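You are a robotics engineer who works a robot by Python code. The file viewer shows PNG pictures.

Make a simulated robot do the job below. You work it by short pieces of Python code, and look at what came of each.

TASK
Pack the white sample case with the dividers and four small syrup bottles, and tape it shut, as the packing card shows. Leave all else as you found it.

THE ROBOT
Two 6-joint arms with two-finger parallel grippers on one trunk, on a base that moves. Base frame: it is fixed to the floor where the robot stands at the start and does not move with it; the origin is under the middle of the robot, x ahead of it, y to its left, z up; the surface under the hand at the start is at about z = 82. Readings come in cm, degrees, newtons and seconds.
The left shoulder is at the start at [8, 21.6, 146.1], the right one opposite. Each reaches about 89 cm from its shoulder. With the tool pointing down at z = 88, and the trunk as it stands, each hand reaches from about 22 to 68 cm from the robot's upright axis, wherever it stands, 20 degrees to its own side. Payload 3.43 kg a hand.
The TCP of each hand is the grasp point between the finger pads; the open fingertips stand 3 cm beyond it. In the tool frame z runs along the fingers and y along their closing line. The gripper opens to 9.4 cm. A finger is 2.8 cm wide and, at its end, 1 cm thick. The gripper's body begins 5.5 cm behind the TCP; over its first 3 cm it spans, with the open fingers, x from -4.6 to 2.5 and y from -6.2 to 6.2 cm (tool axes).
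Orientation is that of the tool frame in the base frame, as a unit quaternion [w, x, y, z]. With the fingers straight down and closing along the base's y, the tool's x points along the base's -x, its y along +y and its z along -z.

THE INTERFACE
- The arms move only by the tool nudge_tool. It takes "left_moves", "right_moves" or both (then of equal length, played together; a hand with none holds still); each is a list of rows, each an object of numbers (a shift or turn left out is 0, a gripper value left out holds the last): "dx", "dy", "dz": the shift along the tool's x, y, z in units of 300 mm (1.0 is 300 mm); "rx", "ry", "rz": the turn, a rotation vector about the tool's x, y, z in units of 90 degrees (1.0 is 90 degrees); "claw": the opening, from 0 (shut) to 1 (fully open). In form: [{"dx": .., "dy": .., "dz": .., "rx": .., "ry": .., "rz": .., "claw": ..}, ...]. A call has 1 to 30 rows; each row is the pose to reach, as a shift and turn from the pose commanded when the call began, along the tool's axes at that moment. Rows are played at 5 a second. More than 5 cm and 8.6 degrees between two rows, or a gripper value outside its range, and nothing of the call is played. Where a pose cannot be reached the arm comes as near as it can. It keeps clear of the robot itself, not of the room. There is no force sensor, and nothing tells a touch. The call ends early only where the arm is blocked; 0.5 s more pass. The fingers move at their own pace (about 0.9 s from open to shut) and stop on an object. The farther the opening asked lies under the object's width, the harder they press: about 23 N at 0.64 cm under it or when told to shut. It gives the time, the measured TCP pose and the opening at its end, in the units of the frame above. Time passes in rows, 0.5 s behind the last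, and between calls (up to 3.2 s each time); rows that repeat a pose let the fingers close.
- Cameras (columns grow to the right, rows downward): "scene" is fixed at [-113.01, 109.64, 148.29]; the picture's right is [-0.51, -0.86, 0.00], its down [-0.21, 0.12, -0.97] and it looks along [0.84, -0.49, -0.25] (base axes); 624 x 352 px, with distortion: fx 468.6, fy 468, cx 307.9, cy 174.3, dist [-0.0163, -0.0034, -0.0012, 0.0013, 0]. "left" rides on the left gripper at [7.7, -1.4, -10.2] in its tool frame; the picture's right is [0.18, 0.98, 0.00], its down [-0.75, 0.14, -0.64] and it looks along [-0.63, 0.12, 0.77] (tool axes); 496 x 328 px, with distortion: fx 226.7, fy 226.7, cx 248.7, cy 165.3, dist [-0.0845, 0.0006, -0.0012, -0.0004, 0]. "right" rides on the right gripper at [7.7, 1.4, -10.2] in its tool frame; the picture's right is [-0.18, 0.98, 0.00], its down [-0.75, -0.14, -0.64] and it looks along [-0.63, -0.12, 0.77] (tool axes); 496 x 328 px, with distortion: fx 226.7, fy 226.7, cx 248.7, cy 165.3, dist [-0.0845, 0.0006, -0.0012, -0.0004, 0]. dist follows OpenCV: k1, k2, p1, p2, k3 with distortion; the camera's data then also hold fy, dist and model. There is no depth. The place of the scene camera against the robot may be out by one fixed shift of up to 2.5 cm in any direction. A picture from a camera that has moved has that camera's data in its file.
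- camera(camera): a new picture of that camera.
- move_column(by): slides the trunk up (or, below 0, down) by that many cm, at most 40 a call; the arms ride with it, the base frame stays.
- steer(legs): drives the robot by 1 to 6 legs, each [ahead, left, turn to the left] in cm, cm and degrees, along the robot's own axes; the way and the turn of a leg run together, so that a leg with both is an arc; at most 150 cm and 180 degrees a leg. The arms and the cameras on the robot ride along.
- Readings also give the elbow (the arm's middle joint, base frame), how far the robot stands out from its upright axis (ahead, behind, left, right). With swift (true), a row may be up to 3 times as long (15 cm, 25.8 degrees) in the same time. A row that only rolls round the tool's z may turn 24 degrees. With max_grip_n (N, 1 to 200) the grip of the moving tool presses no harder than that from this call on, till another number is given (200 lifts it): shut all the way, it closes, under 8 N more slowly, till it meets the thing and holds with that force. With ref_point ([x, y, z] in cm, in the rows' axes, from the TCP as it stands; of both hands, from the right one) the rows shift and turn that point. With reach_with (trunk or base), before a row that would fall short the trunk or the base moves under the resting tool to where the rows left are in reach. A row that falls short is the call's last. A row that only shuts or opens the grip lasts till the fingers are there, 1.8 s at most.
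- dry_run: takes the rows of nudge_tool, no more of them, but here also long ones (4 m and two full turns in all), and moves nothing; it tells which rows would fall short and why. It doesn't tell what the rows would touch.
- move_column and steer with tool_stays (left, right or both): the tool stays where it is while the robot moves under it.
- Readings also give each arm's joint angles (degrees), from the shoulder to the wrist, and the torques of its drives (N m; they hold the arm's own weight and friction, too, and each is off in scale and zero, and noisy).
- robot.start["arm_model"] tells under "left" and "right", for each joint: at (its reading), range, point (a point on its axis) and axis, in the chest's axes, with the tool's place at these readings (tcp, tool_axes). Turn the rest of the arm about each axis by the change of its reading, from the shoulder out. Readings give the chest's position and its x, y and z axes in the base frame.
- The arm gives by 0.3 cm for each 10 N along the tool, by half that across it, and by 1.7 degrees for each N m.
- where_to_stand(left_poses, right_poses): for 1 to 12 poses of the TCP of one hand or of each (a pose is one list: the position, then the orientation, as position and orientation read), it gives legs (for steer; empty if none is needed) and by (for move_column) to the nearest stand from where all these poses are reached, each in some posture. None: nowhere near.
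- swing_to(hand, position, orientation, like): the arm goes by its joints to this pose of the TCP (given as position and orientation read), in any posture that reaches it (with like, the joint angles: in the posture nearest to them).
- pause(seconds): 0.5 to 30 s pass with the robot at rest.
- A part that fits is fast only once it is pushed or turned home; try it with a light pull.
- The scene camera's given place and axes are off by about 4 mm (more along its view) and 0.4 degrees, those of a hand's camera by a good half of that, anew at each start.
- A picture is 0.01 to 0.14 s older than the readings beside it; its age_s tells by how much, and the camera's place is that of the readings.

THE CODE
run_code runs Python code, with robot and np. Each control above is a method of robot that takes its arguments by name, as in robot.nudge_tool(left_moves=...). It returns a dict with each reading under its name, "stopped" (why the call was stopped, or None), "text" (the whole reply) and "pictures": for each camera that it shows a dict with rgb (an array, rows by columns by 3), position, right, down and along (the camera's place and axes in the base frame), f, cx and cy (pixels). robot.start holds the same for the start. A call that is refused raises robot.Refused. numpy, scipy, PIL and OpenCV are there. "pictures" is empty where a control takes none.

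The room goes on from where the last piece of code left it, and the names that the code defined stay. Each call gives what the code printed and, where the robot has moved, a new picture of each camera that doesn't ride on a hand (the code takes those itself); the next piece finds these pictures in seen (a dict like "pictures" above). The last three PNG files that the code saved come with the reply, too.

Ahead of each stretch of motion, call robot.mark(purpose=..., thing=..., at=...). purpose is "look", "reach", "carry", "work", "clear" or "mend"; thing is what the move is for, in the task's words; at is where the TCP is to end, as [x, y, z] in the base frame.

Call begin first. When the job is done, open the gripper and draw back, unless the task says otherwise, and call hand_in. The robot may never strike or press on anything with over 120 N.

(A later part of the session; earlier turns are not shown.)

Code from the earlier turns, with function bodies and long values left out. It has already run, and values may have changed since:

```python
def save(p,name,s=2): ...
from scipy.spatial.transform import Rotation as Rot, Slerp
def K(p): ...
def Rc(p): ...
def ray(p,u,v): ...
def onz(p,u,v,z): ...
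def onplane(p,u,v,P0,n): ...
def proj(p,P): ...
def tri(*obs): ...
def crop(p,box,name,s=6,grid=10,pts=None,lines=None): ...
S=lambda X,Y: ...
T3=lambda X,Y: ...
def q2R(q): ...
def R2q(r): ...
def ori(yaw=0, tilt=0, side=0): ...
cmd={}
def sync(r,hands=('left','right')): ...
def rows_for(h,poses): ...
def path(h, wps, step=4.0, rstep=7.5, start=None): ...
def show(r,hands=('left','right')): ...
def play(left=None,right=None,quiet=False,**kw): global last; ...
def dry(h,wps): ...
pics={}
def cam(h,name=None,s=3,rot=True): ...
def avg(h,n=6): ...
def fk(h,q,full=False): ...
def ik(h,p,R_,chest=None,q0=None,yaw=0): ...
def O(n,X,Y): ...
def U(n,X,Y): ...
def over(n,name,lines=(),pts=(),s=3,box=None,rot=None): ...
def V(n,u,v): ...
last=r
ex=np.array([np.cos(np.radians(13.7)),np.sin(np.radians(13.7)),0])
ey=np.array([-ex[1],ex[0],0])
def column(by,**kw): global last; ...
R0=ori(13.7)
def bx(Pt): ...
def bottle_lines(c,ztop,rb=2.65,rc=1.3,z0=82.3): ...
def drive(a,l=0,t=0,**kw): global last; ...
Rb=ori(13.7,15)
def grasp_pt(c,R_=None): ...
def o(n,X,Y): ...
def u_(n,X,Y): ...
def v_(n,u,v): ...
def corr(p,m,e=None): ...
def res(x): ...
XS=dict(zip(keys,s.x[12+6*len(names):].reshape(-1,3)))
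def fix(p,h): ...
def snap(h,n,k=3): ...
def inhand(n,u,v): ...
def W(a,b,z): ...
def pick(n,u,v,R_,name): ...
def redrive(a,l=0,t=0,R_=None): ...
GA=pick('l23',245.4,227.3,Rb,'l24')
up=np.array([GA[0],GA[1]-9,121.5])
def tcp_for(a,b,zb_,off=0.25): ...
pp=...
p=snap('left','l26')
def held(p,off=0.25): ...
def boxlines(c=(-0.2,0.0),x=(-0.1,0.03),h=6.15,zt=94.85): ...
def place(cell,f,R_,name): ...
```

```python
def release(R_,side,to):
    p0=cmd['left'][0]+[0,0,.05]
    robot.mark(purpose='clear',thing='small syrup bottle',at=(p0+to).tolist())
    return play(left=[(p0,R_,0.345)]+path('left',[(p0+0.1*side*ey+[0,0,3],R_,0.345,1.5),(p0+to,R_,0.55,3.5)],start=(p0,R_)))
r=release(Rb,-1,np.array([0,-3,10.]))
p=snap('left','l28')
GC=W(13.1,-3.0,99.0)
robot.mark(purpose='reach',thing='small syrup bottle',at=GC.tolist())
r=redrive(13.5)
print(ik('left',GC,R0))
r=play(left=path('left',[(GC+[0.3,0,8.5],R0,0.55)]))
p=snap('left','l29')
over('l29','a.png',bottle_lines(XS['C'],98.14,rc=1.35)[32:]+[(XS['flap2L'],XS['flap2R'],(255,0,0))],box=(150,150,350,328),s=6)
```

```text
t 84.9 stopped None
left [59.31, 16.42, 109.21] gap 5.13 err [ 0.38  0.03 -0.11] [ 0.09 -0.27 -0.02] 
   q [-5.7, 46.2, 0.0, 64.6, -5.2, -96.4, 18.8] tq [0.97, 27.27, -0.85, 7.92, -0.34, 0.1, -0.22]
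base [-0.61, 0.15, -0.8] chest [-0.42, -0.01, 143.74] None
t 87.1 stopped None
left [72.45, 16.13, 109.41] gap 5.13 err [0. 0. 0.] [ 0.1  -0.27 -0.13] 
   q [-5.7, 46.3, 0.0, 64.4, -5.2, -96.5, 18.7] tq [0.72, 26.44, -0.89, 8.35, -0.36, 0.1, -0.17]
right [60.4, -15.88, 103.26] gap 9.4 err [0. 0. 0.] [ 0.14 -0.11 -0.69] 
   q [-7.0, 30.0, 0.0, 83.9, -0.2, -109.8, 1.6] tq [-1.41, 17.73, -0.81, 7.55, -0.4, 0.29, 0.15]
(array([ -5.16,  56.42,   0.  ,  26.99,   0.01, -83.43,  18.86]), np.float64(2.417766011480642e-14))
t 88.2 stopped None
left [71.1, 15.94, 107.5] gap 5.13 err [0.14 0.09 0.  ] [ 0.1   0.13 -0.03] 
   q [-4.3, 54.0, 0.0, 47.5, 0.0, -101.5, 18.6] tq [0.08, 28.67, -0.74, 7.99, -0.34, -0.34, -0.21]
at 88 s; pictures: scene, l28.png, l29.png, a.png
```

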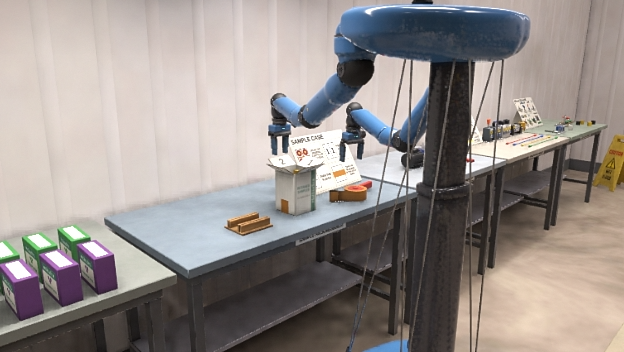

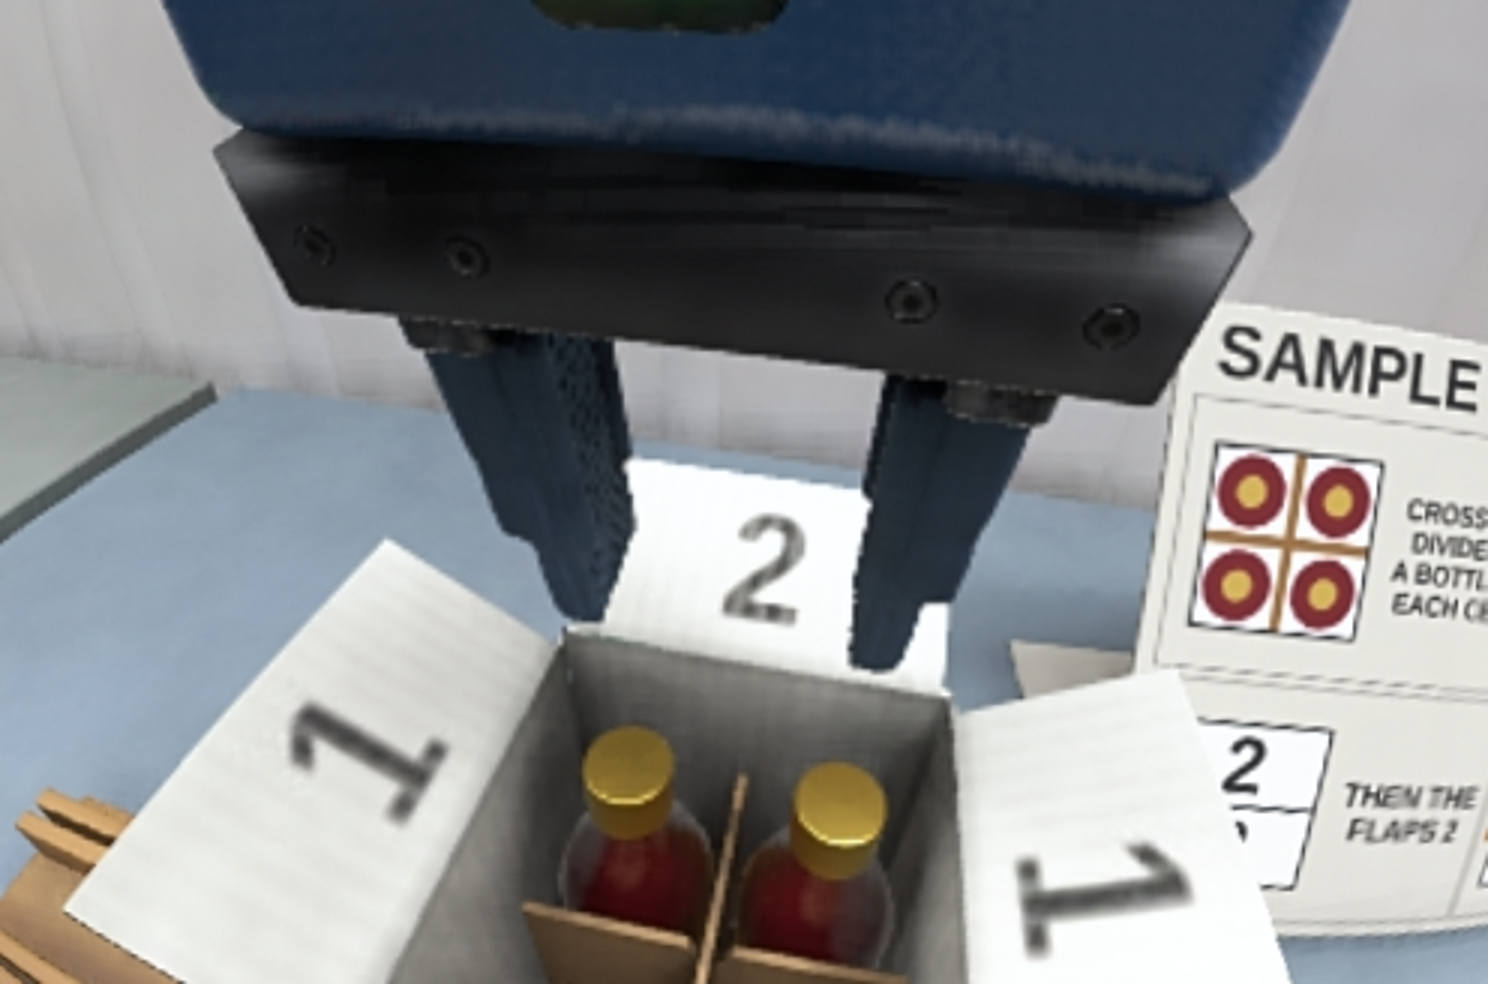

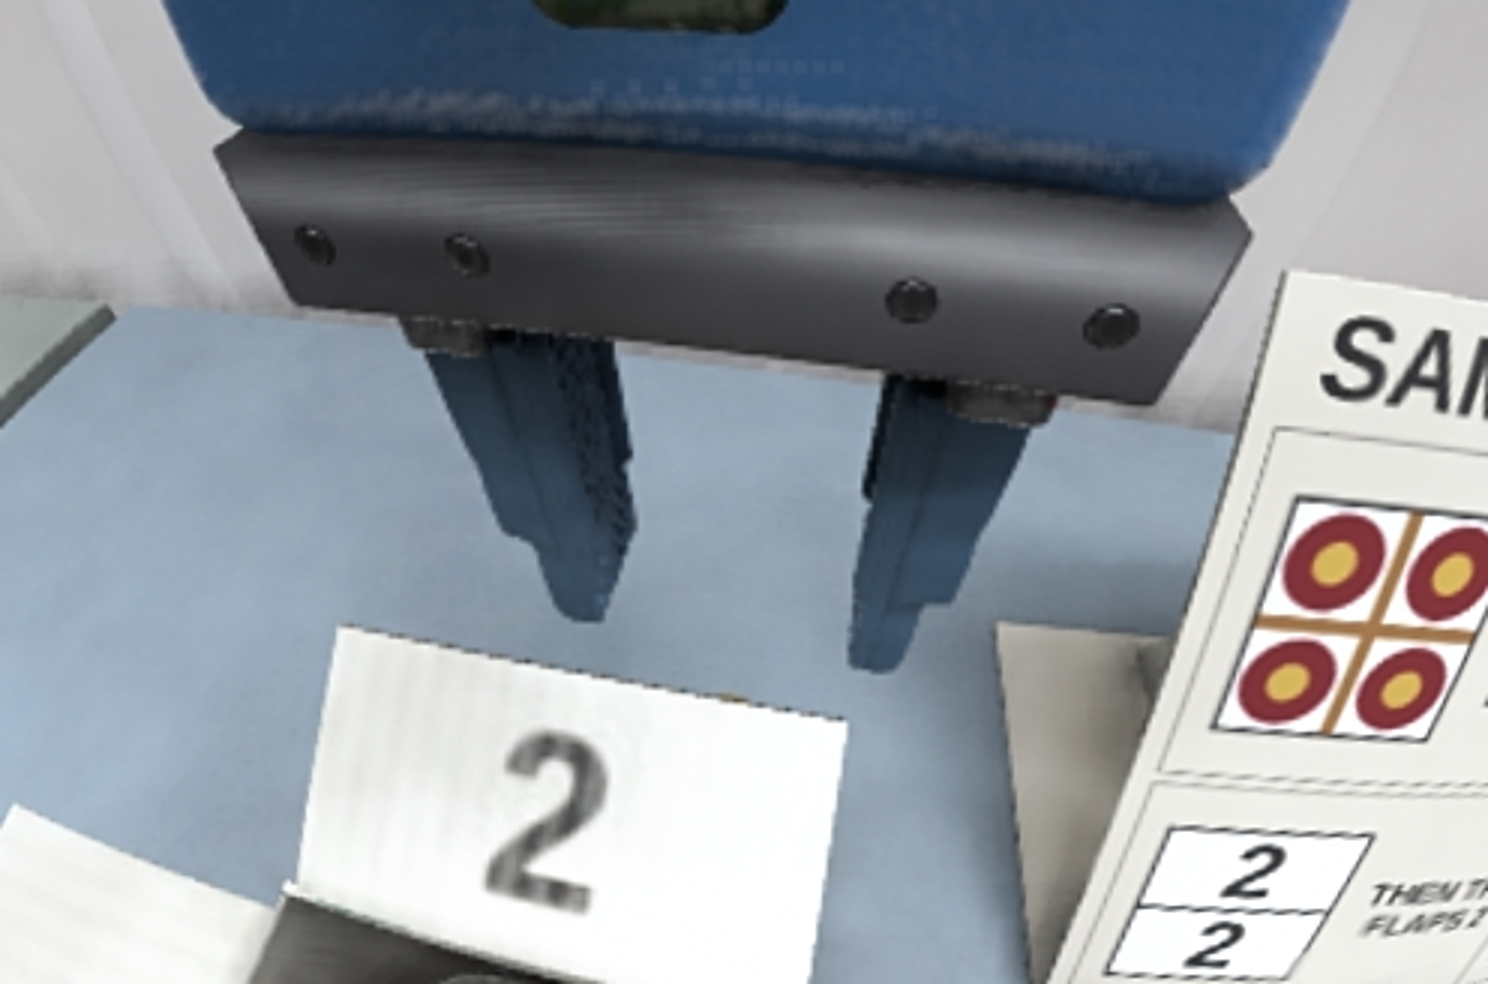

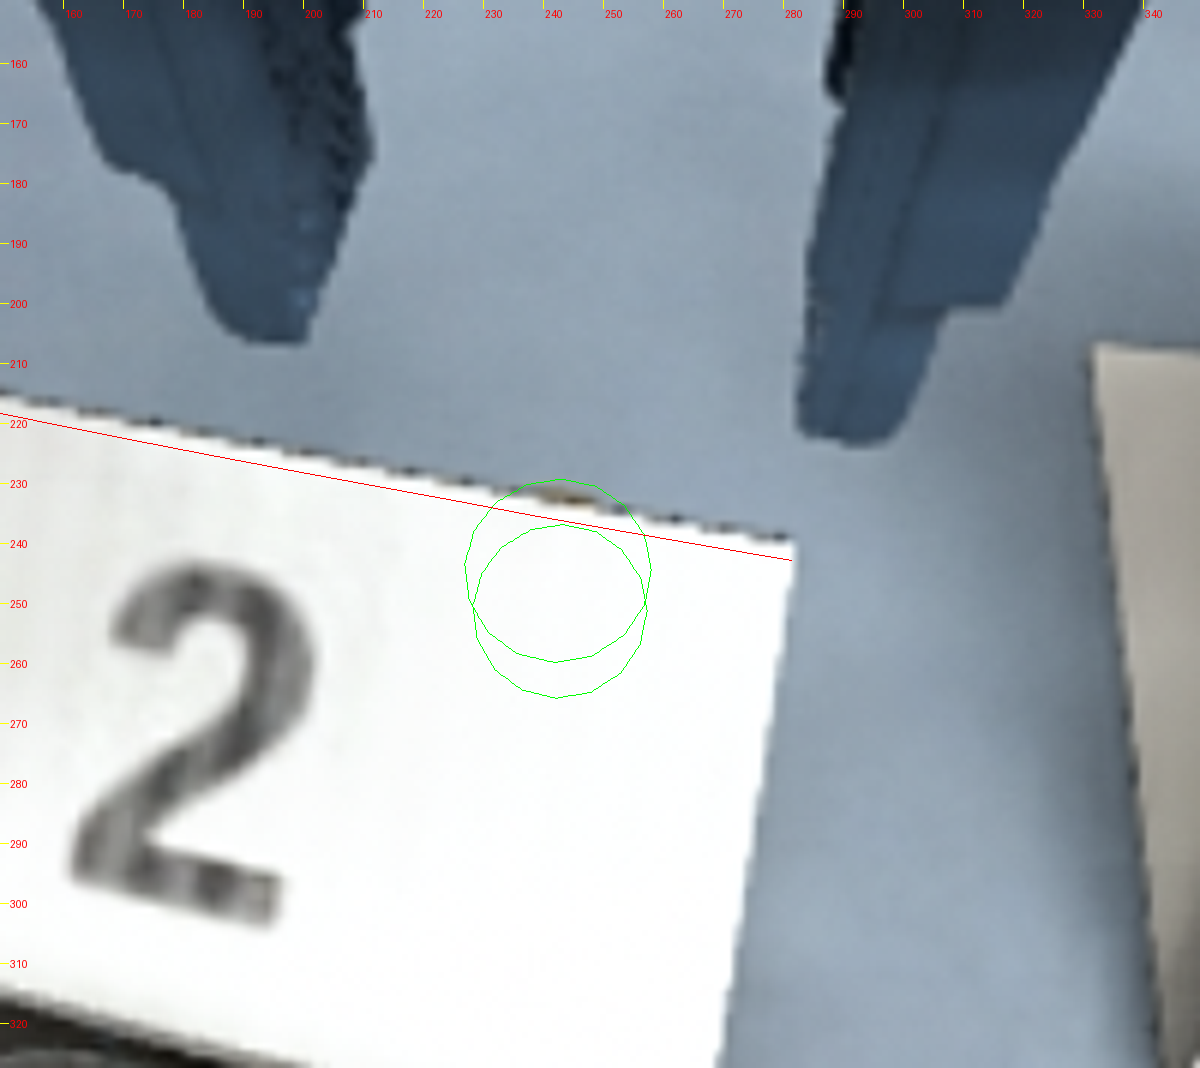

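```python
GC=W(12.85,-3.05,99.0)
r=play(left=path('left',[(W(13.25,-3.05,100.2),R0,0.5,2),(GC,R0,0.5,1)])+[(GC,R0,0.0)])
p=snap('left','l30'); pics['s9']=avg('scene',6)
over('s9','a.png',box=(245,110,345,220),s=8)
```

```text
t 90.9 stopped None
left [70.62, 15.71, 99.03] gap 2.63 err [ 0.19 -0.03  0.03] [ 0.1   0.13 -0.03] 
   q [-4.6, 53.8, 0.0, 32.5, 0.0, -86.4, 18.9] tq [0.73, 27.14, -0.79, 7.11, -0.16, -0.24, -0.24]
at 91 s; pictures: scene, l30.png, a.png
```

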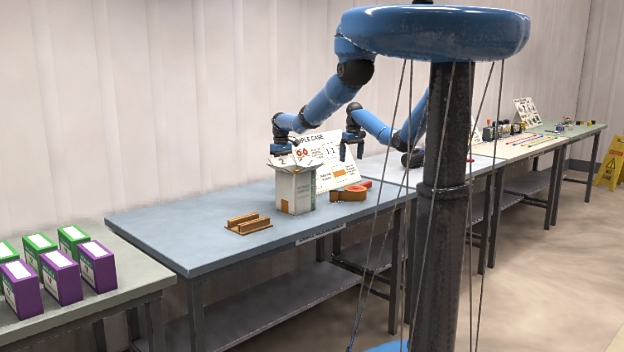

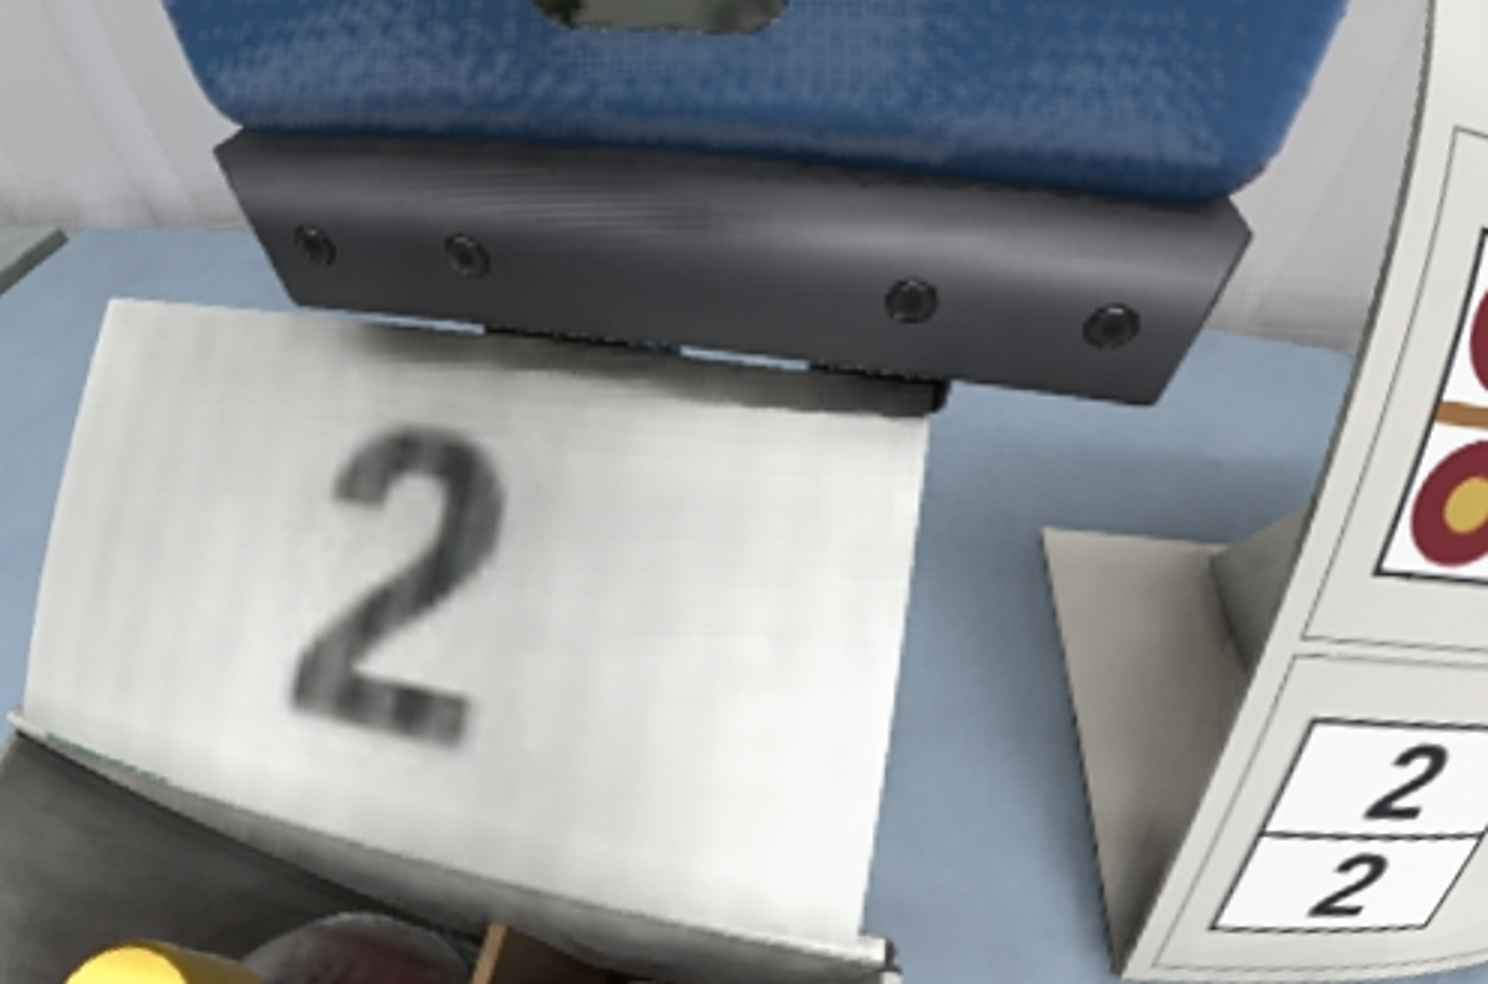

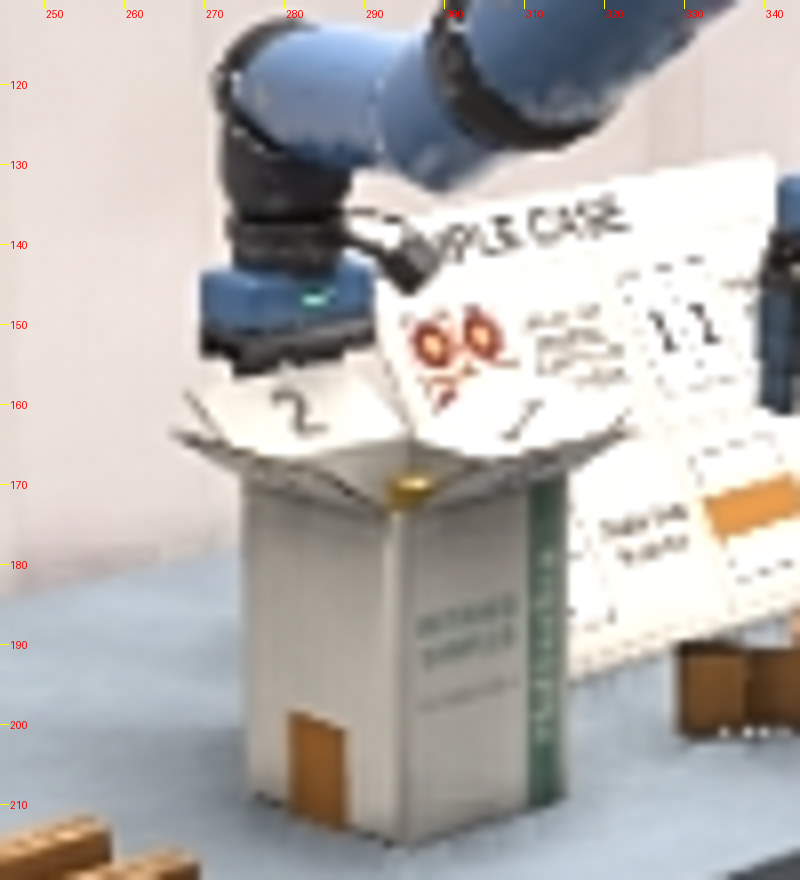

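```python
robot.mark(purpose='carry',thing='small syrup bottle',at=W(-3.0,-3.1,99.8).tolist())
pp=path('left',[(W(13.1,-3.05,101),R0,None,1),(W(14.2,-3.05,105),R0,None,2.2),(W(15.1,-3.05,108.5),R0,None,2.5),(W(15.1,-3.05,122),R0,None,3.5)])
print([round(float(ik('left',p_,R_)[1]),2) for p_,R_,c in pp])
r=play(left=pp)
p=snap('left','l31')
```

```text
[0.0, 0.0, 0.0, 0.0, 0.0, 0.0, 0.0, 0.0, 0.0, 0.0, 0.0]
t 94.0 stopped None
left [72.77, 16.25, 121.96] gap 2.63 err [ 0.16 -0.02 -0.04] [-0.03  0.23 -0.03] 
   q [-3.9, 66.1, 0.0, 48.9, 0.0, -115.2, 18.2] tq [0.39, 33.8, -0.8, 9.84, -0.32, -0.29, -0.16]
at 94 s; pictures: scene, l31.png
```

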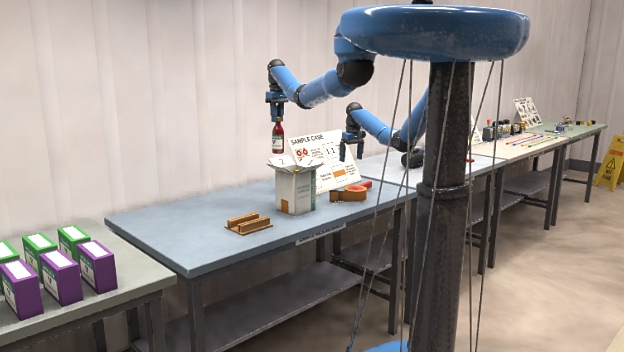

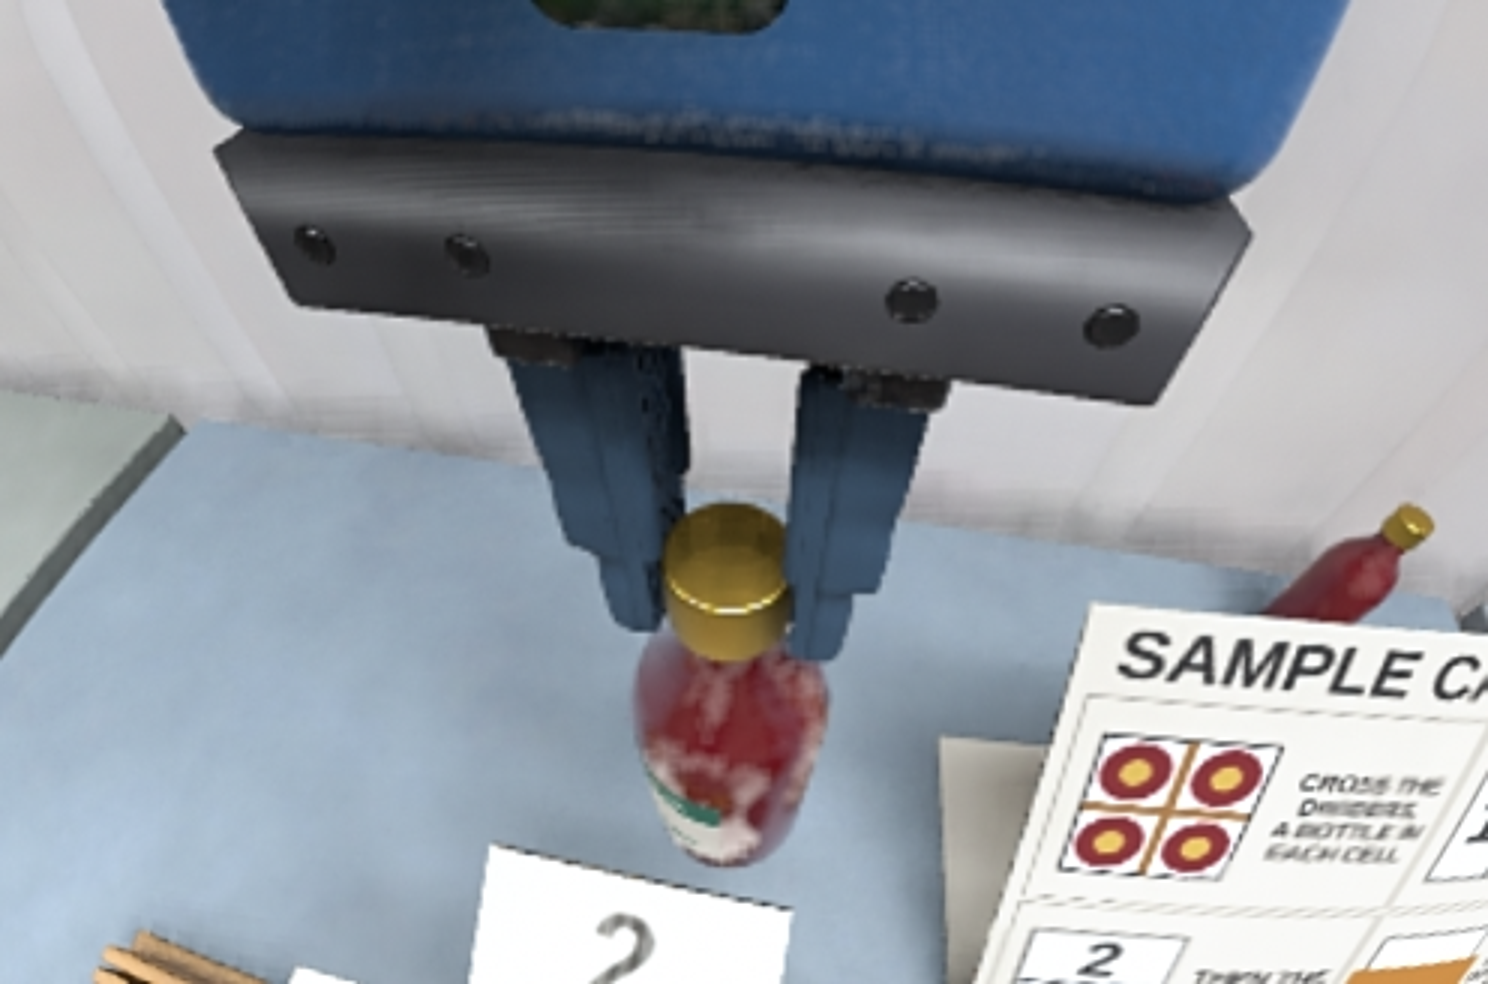

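```python
p=pics['l31']; c=onz(*O('l31',728,558),p['tcp'][2]-0.88)-p['tcp']; print(c@ex,c@ey)
c2=onz(*O('l31',727,865),p['tcp'][2]-16.82)-p['tcp']; print(c2@ex+2.72,c2@ey)
def tcp_forC(a,b,zb_,off=-0.35): return W(a-off,b,zb_+16.82)
r=redrive(-16.3)
pp=path('left',[(tcp_forC(-2.5,-2.2,102),R0,None,2.5),(tcp_forC(-2.85,-2.7,100),R0,None,2),(tcp_forC(-3.2,-3.1,96.3),R0,None,1.5)],step=3)
print([round(float(ik('left',p_,R_)[1]),2) for p_,R_,c in pp],ik('left',tcp_forC(-3.2,-3.1,82.9),R0))
r=play(left=pp)
p=snap('left','l32')
def held(p,off=-0.35,h=16.82): 
    c=p['tcp']+off*ex; return bottle_lines(c,p['tcp'][2]-.36,rb=2.72,rc=1.35,z0=p['tcp'][2]-h)[:16]
over('l32','a.png',boxlines()+held(p),box=(120,160,330,328),s=6); print(bx(p['tcp']-.35*ex))
```

```text
-0.4643552866825996 0.017666707259913598
-0.2744141152414521 -0.1952219782773821
base [-16.93, 0.29, -0.3] chest [-17.06, 0.27, 143.71] None
t 96.0 stopped None
left [55.99, 16.42, 122.11] gap 2.63 err [0. 0. 0.] [ 0.11  0.01 -0.03] 
   q [-3.9, 66.1, 0.0, 49.0, 0.0, -115.2, 18.2] tq [0.55, 33.82, -0.82, 9.65, -0.3, -0.22, -0.18]
right [43.76, -15.72, 103.3] gap 9.4 err [0. 0. 0.] [ 0.14 -0.11 -0.69] 
   q [-7.0, 30.0, 0.0, 83.9, -0.2, -109.8, 1.6] tq [-1.14, 17.78, -0.69, 7.31, -0.38, 0.29, 0.18]
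[0.0, 0.0, 0.0, 0.0, 0.0, 0.0, 0.0] (array([ -8.72,  64.2 ,   0.  ,  12.48,   0.01, -76.05,  22.41]), np.float64(0.631609982791115))
t 97.9 stopped None
left [55.54, 12.12, 112.96] gap 2.62 err [ 0.35  0.15 -0.16] [ 0.1   0.13 -0.03] 
   q [-7.9, 59.6, 0.0, 46.1, 0.0, -105.8, 22.1] tq [0.7, 34.35, -0.82, 10.21, -0.28, -0.34, -0.19]
[ -2.82  -3.04 112.96]
at 98 s; pictures: scene, l32.png, a.png
```

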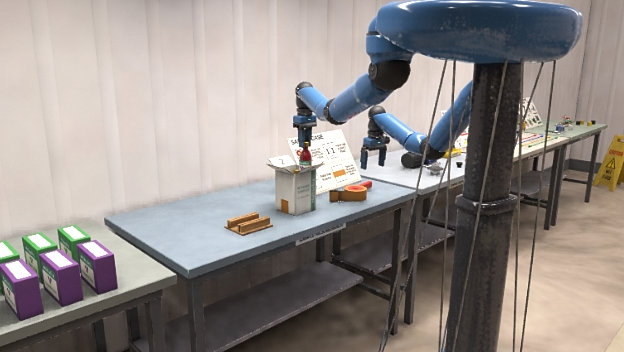

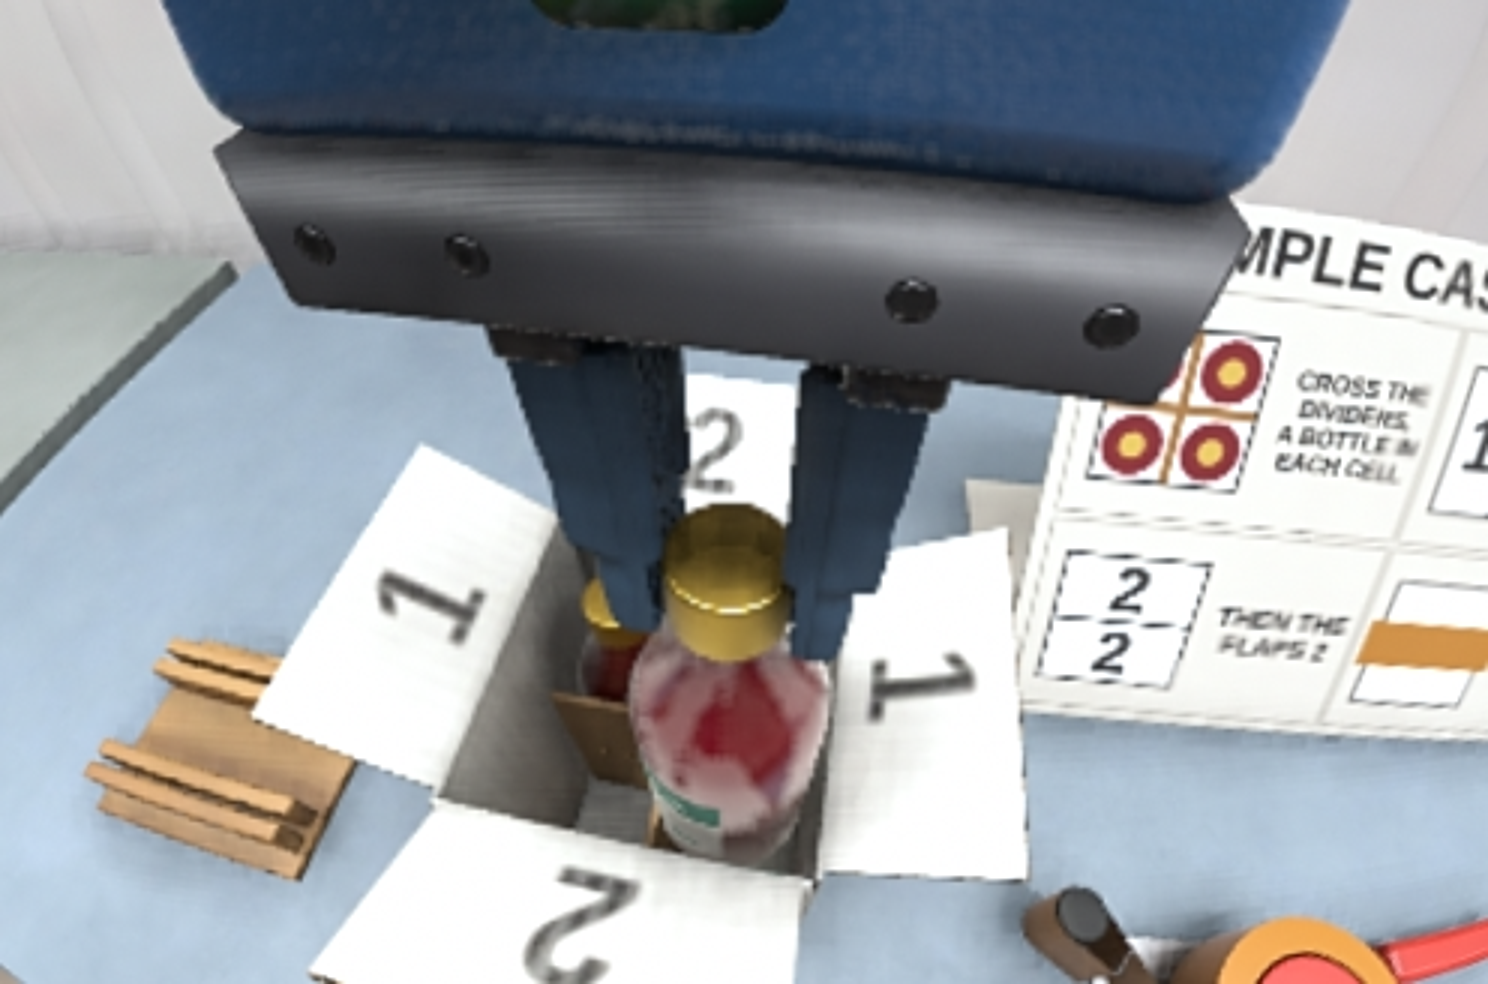

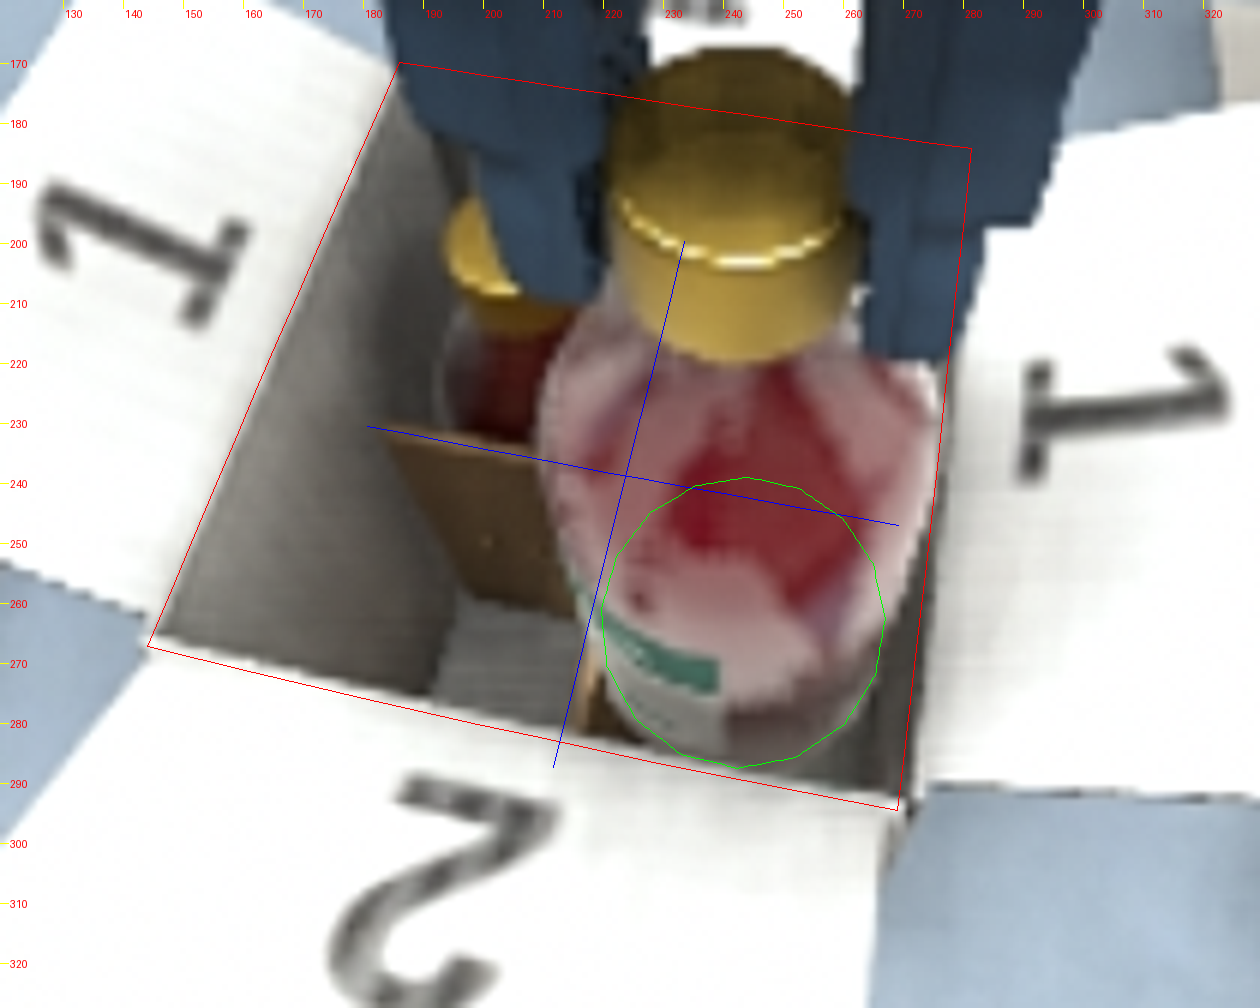

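```python
cell=(-3.62,-3.38); f=tcp_forC
r=play(left=path('left',[(f(*cell,96.0),R0,None,1),(f(*cell,93),R0,None,0.75),(f(*cell,90),R0,None,2)]))
p=snap('left','l33')
over('l33','a.png',boxlines(),box=(120,130,330,328),s=5)
```

```text
t 99.9 stopped None
left [55.02, 11.55, 106.72] gap 2.62 err [ 0.18 -0.05 -0.1 ] [ 0.1   0.13 -0.03] 
   q [-8.3, 57.0, 0.0, 40.0, 0.0, -97.0, 22.6] tq [0.42, 32.54, -0.83, 10.32, -0.32, -0.34, -0.19]
at 100 s; pictures: scene, l33.png, a.png
```

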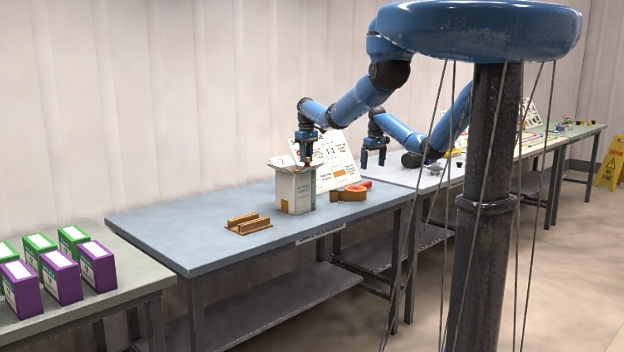

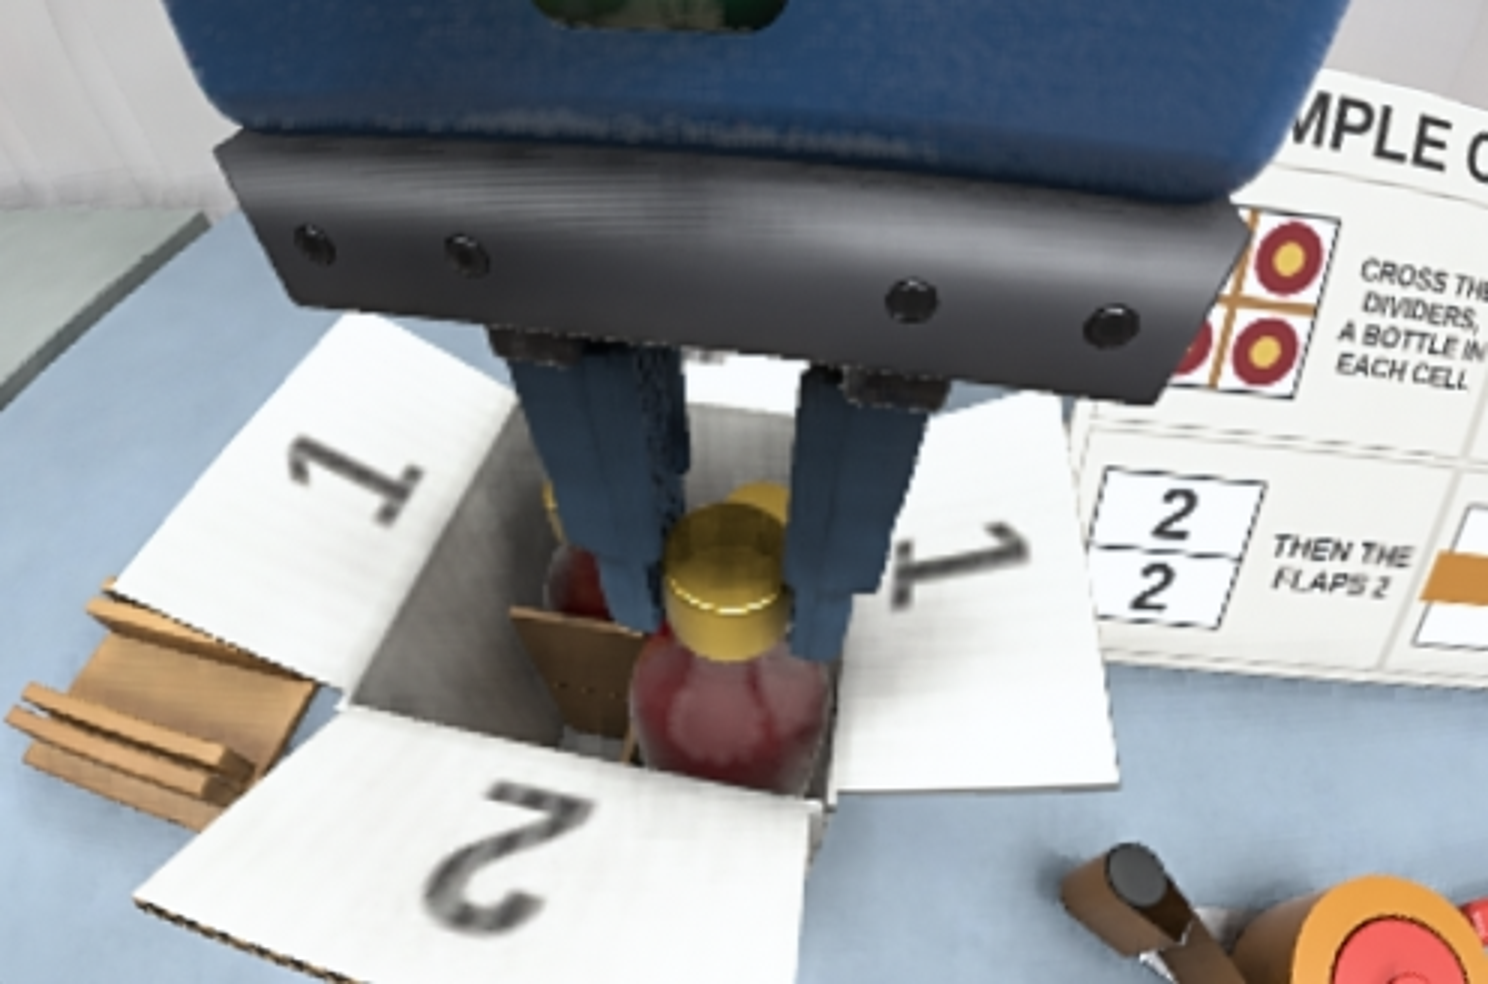

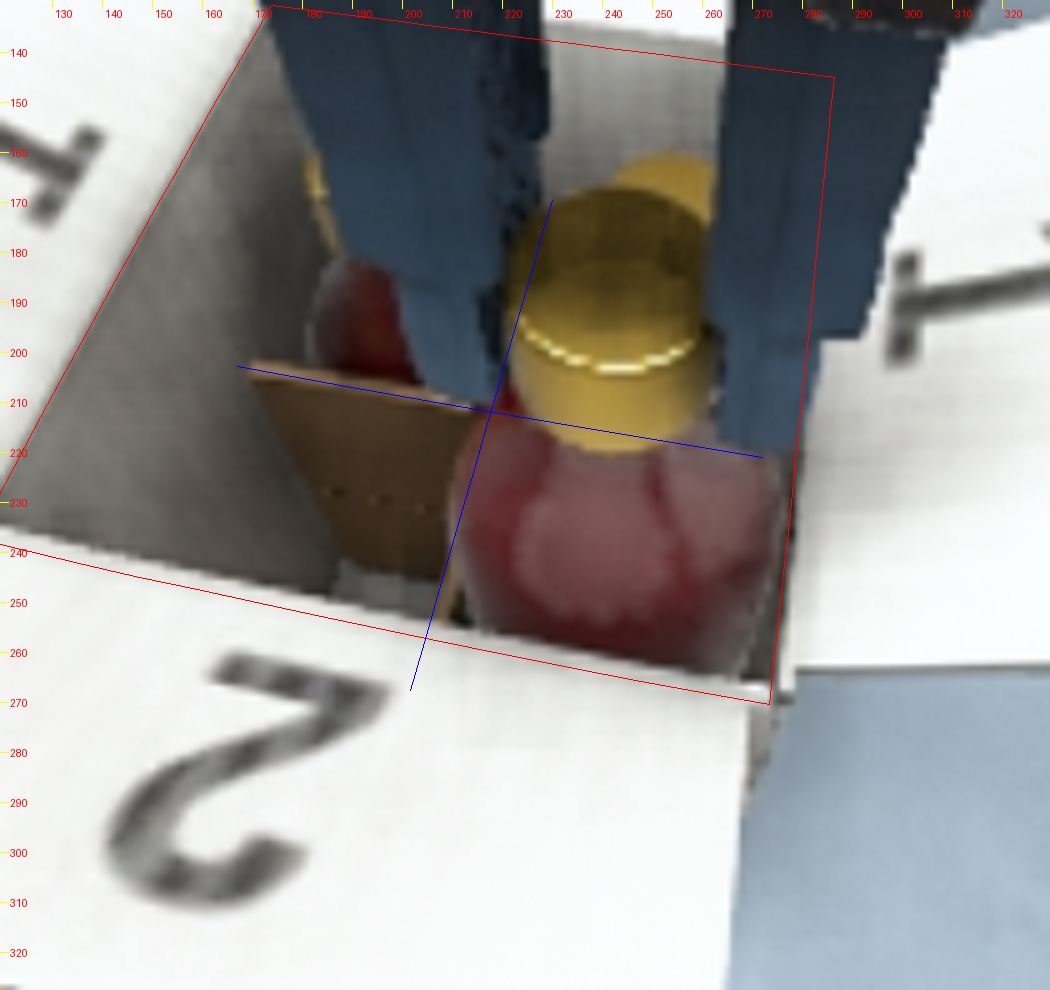

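```python
column(-4)
r=play(left=path('left',[(f(*cell,84.4),R0,None,1.6),(f(*cell,82.9),R0,None,0.8)]))
r=release(R0,1,np.array([-1.5,5,11.]))
p=snap('left','l34')
def rel(n,base,hd=0):
    q=dict(pics[n]); q['position']=q['position']-np.array([base,0,0]); return q
for nm,obs in dict(a_right=[(rel('l2',0.1),1110,603),(rel('l3',-12.9),1197,635),(rel('l10',-12.9),1172,622),(rel('l11',-12.9),1212,854)],
   a_front=[(rel('l3',-12.9),1140,792),(rel('l10',-12.9),1102,782),(rel('l9',-12.9),1105,777)],
   a_left=[(rel('l2',0.1),1325,905),(rel('l3',-12.9),1415,935),(rel('l10',-12.9),1395,930)],
   estop=[(rel('l2',0.1),1140,830),(rel('l3',-12.9),1237,866),(rel('l10',-12.9),1208,857)]).items():
    print(nm,*tri(*[(q,495.5-X_/3,327.5-Y_/3) for q,X_,Y_ in obs]))
q=rel('l10',-12.9)
for X_,Y_,z in ((1180,583,24),(1077,760,24),(1085,660,8),(1060,870,8),(1090,965,8),(1130,590,8),(1470,850,24),(1260,984,24)): print(onz(q,495.5-X_/3,327.5-Y_/3,z))
print(last['stands out'])
```

```text
chest [-16.72, 0.22, 139.61] None
t 102.1 stopped None
left [55.12, 11.64, 100.19] gap 2.62 err [0.28 0.04 0.47] [-0.33 -0.15 -0.15] 
   q [-8.2, 57.8, 0.0, 33.6, 0.3, -91.1, 22.5] tq [-0.35, 26.19, -0.76, 6.62, -0.27, -0.11, -0.15]
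t 104.4 stopped None
left [53.52, 16.73, 110.65] gap 5.23 err [ 0.18  0.13 -0.12] [ 0.    0.   -0.15] 
   q [-3.9, 54.6, 0.0, 59.0, 0.1, -113.8, 18.2] tq [0.25, 29.16, -0.85, 7.72, -0.35, -0.24, -0.18]
a_right [ 15.02 -16.1   28.48] [0.29 0.09 0.31 0.08]
a_front [27.2  17.03 41.37] [0.58 0.3  0.3 ]
a_left [-16.89  15.38  25.8 ] [0.29 0.15 0.14]
estop [ 4.95 12.1  20.78] [0.18 0.27 0.17]
[ 12.39 -27.63  24.  ]
[24.44  7.46 24.  ]
[ 20.32 -18.41   8.  ]
[19.18 16.59  8.  ]
[13.13 27.09  8.  ]
[ 14.06 -36.29   8.  ]
[-31.04   0.41  24.  ]
[-0.55 26.03 24.  ]
[75.0, 33.8, 32.0, 31.6]
at 104 s; pictures: scene, l34.png
```

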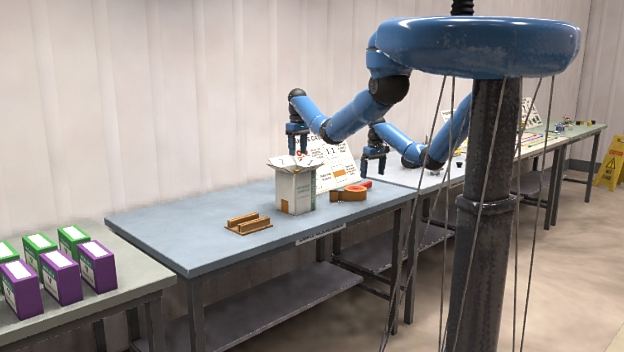

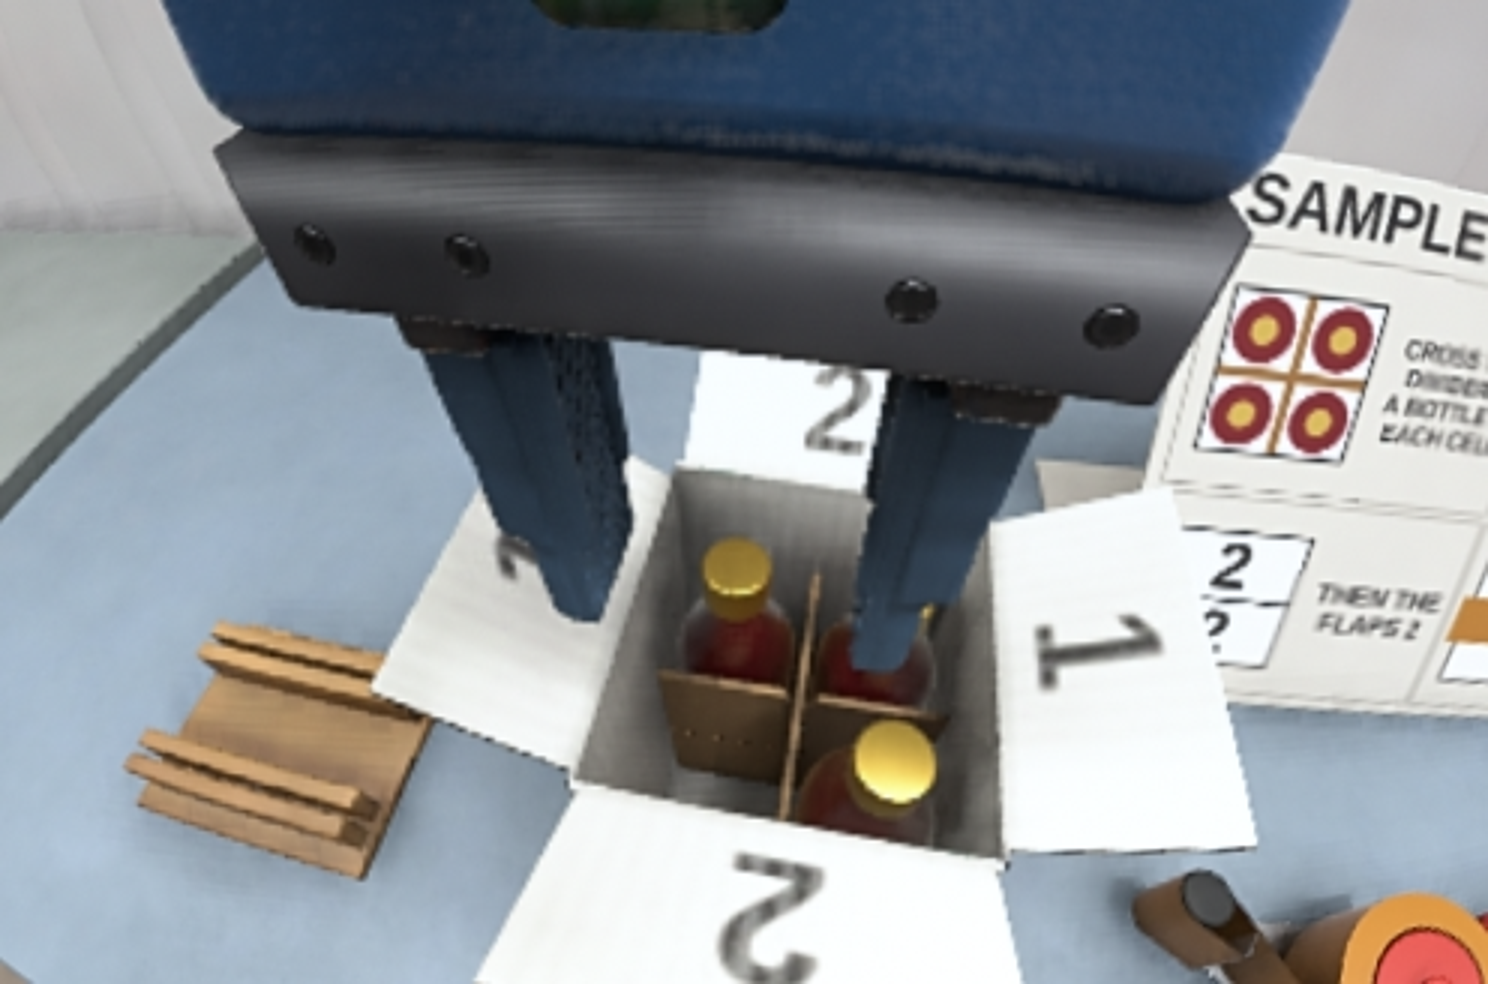

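```python
Xd,e=tri(O('l16',799,402),O('r3',1245,322),O('l31',1411,518)); print(Xd,e,bx(Xd))
s_=pics['s3']
for z in (15,20,25,30): print('shelf',z,bx(onz(s_,1088/3-.5,835/3-.5,z)))
print('leg',bx(onz(s_,1180/3-.5,1002/3-.5,0)),'table corner',bx(onz(s_,1250/3-.5,572/3-.5,82.2)),bx(onz(s_,567/3-.5,812/3-.5,82.2)))
def leg_to(x,y,hd):
    x0,y0,h0=last['robot x, y, heading']; th=np.radians(hd-h0)
    d=Rot.from_euler('z',-h0,degrees=True).apply([x-x0,y-y0,0])
    k=1 if abs(th)<1e-6 else np.sin(th/2)/(th/2)
    v=Rot.from_euler('z',-th/2).apply(d)/k; return [v[0],v[1],hd-h0]
def twist(base,leg,t):
    th=np.radians(leg[2])*t; k=1 if abs(th)<1e-6 else np.sin(th/2)/(th/2)
    d=Rot.from_euler('z',np.radians(base[2])+th/2).apply([leg[0]*t*k,leg[1]*t*k,0]); return np.array([base[0]+d[0],base[1]+d[1],base[2]+leg[2]*t])
st=W(-46,-27,0); hd=48.7; leg=leg_to(st[0],st[1],hd); print(st,leg)
GD=grasp_pt(Xd); ch=[st[0],st[1],139.6]
for z in (98.5,104,114,127): print(z,*ik('right',[GD[0],GD[1],z],Rb,chest=ch,yaw=hd,q0=[30,50,0,40,0,-80,0]))
base0=np.array(last['robot x, y, heading'])
Rrel=Rot.from_euler('z',base0[2]-hd,degrees=True)
pre=np.array([GD[0]-1.5,GD[1],114.5]); pre0=Rrel.apply(pre-[st[0],st[1],0])+[base0[0],base0[1],0]; Rpre0=Rrel*Rb
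print(pre0,ik('right',pre0,Rpre0))
for t in np.linspace(0,1,6):
    b=twist(base0,leg,t); Rz=Rot.from_euler('z',b[2]-base0[2],degrees=True); o_=np.array([base0[0],base0[1],0])
    print(bx([b[0],b[1],0]),bx(Rz.apply(pre0-o_)+[b[0],b[1],0]),bx(Rz.apply(cmd['left'][0]-o_)+[b[0],b[1],0]))
```

```text
[107.92 -18.76  98.28] [0.09 0.09 0.04] [ 41.11 -45.45  98.28]
shelf 15 [ 23.66 -76.91  15.  ]
shelf 20 [ 17.4  -69.08  20.  ]
shelf 25 [ 11.15 -61.26  25.  ]
shelf 30 [  4.89 -53.44  30.  ]
leg [-12.13 -60.52   0.  ] table corner [-17.62 -66.51  82.2 ] [-18.69  63.84  82.2 ]
[ 18.92 -21.47   0.  ] [np.float64(24.487091508450007), np.float64(-35.60017807372725), 49.0]
98.5 [ 39.89  52.1    0.    41.     1.28 -78.16  -5.  ] 6.613848820623852e-11
104 [ 39.89  52.44   0.    50.2    1.26 -87.7   -4.78] 3.0644874759186926e-14
114 [  39.89   57.58    0.     58.21    1.28 -100.85   -4.49] 5.361734481720953e-12
127 [  39.89   69.69    0.     57.6     1.36 -112.34   -4.21] 3.381590385673353e-13
[ 42.26 -63.76 114.5 ] (array([  40.04,   54.52,    0.  ,   65.34,    1.26, -104.92,   -4.27]), np.float64(4.7042884015637974e-14))
[-75.64   2.62   0.  ] [-33.34 -73.62 114.5 ] [ -3.54   1.83 110.77]
[-71.94  -5.18   0.  ] [-17.28 -73.1  114.5 ] [ -0.76   6.32 110.77]
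[-66.96 -12.23   0.  ] [ -1.54 -69.86 114.5 ] [  1.23  11.22 110.77]
[-60.85 -18.33   0.  ] [ 13.42 -63.98 114.5 ] [  2.35  16.38 110.77]
[-53.8 -23.3   0. ] [ 27.17 -55.65 114.5 ] [  2.57  21.66 110.77]
[-46. -27.   0.] [ 39.29 -45.09 114.5 ] [  1.89  26.9  110.77]
at 104 s; pictures: none, as the robot has not moved
```

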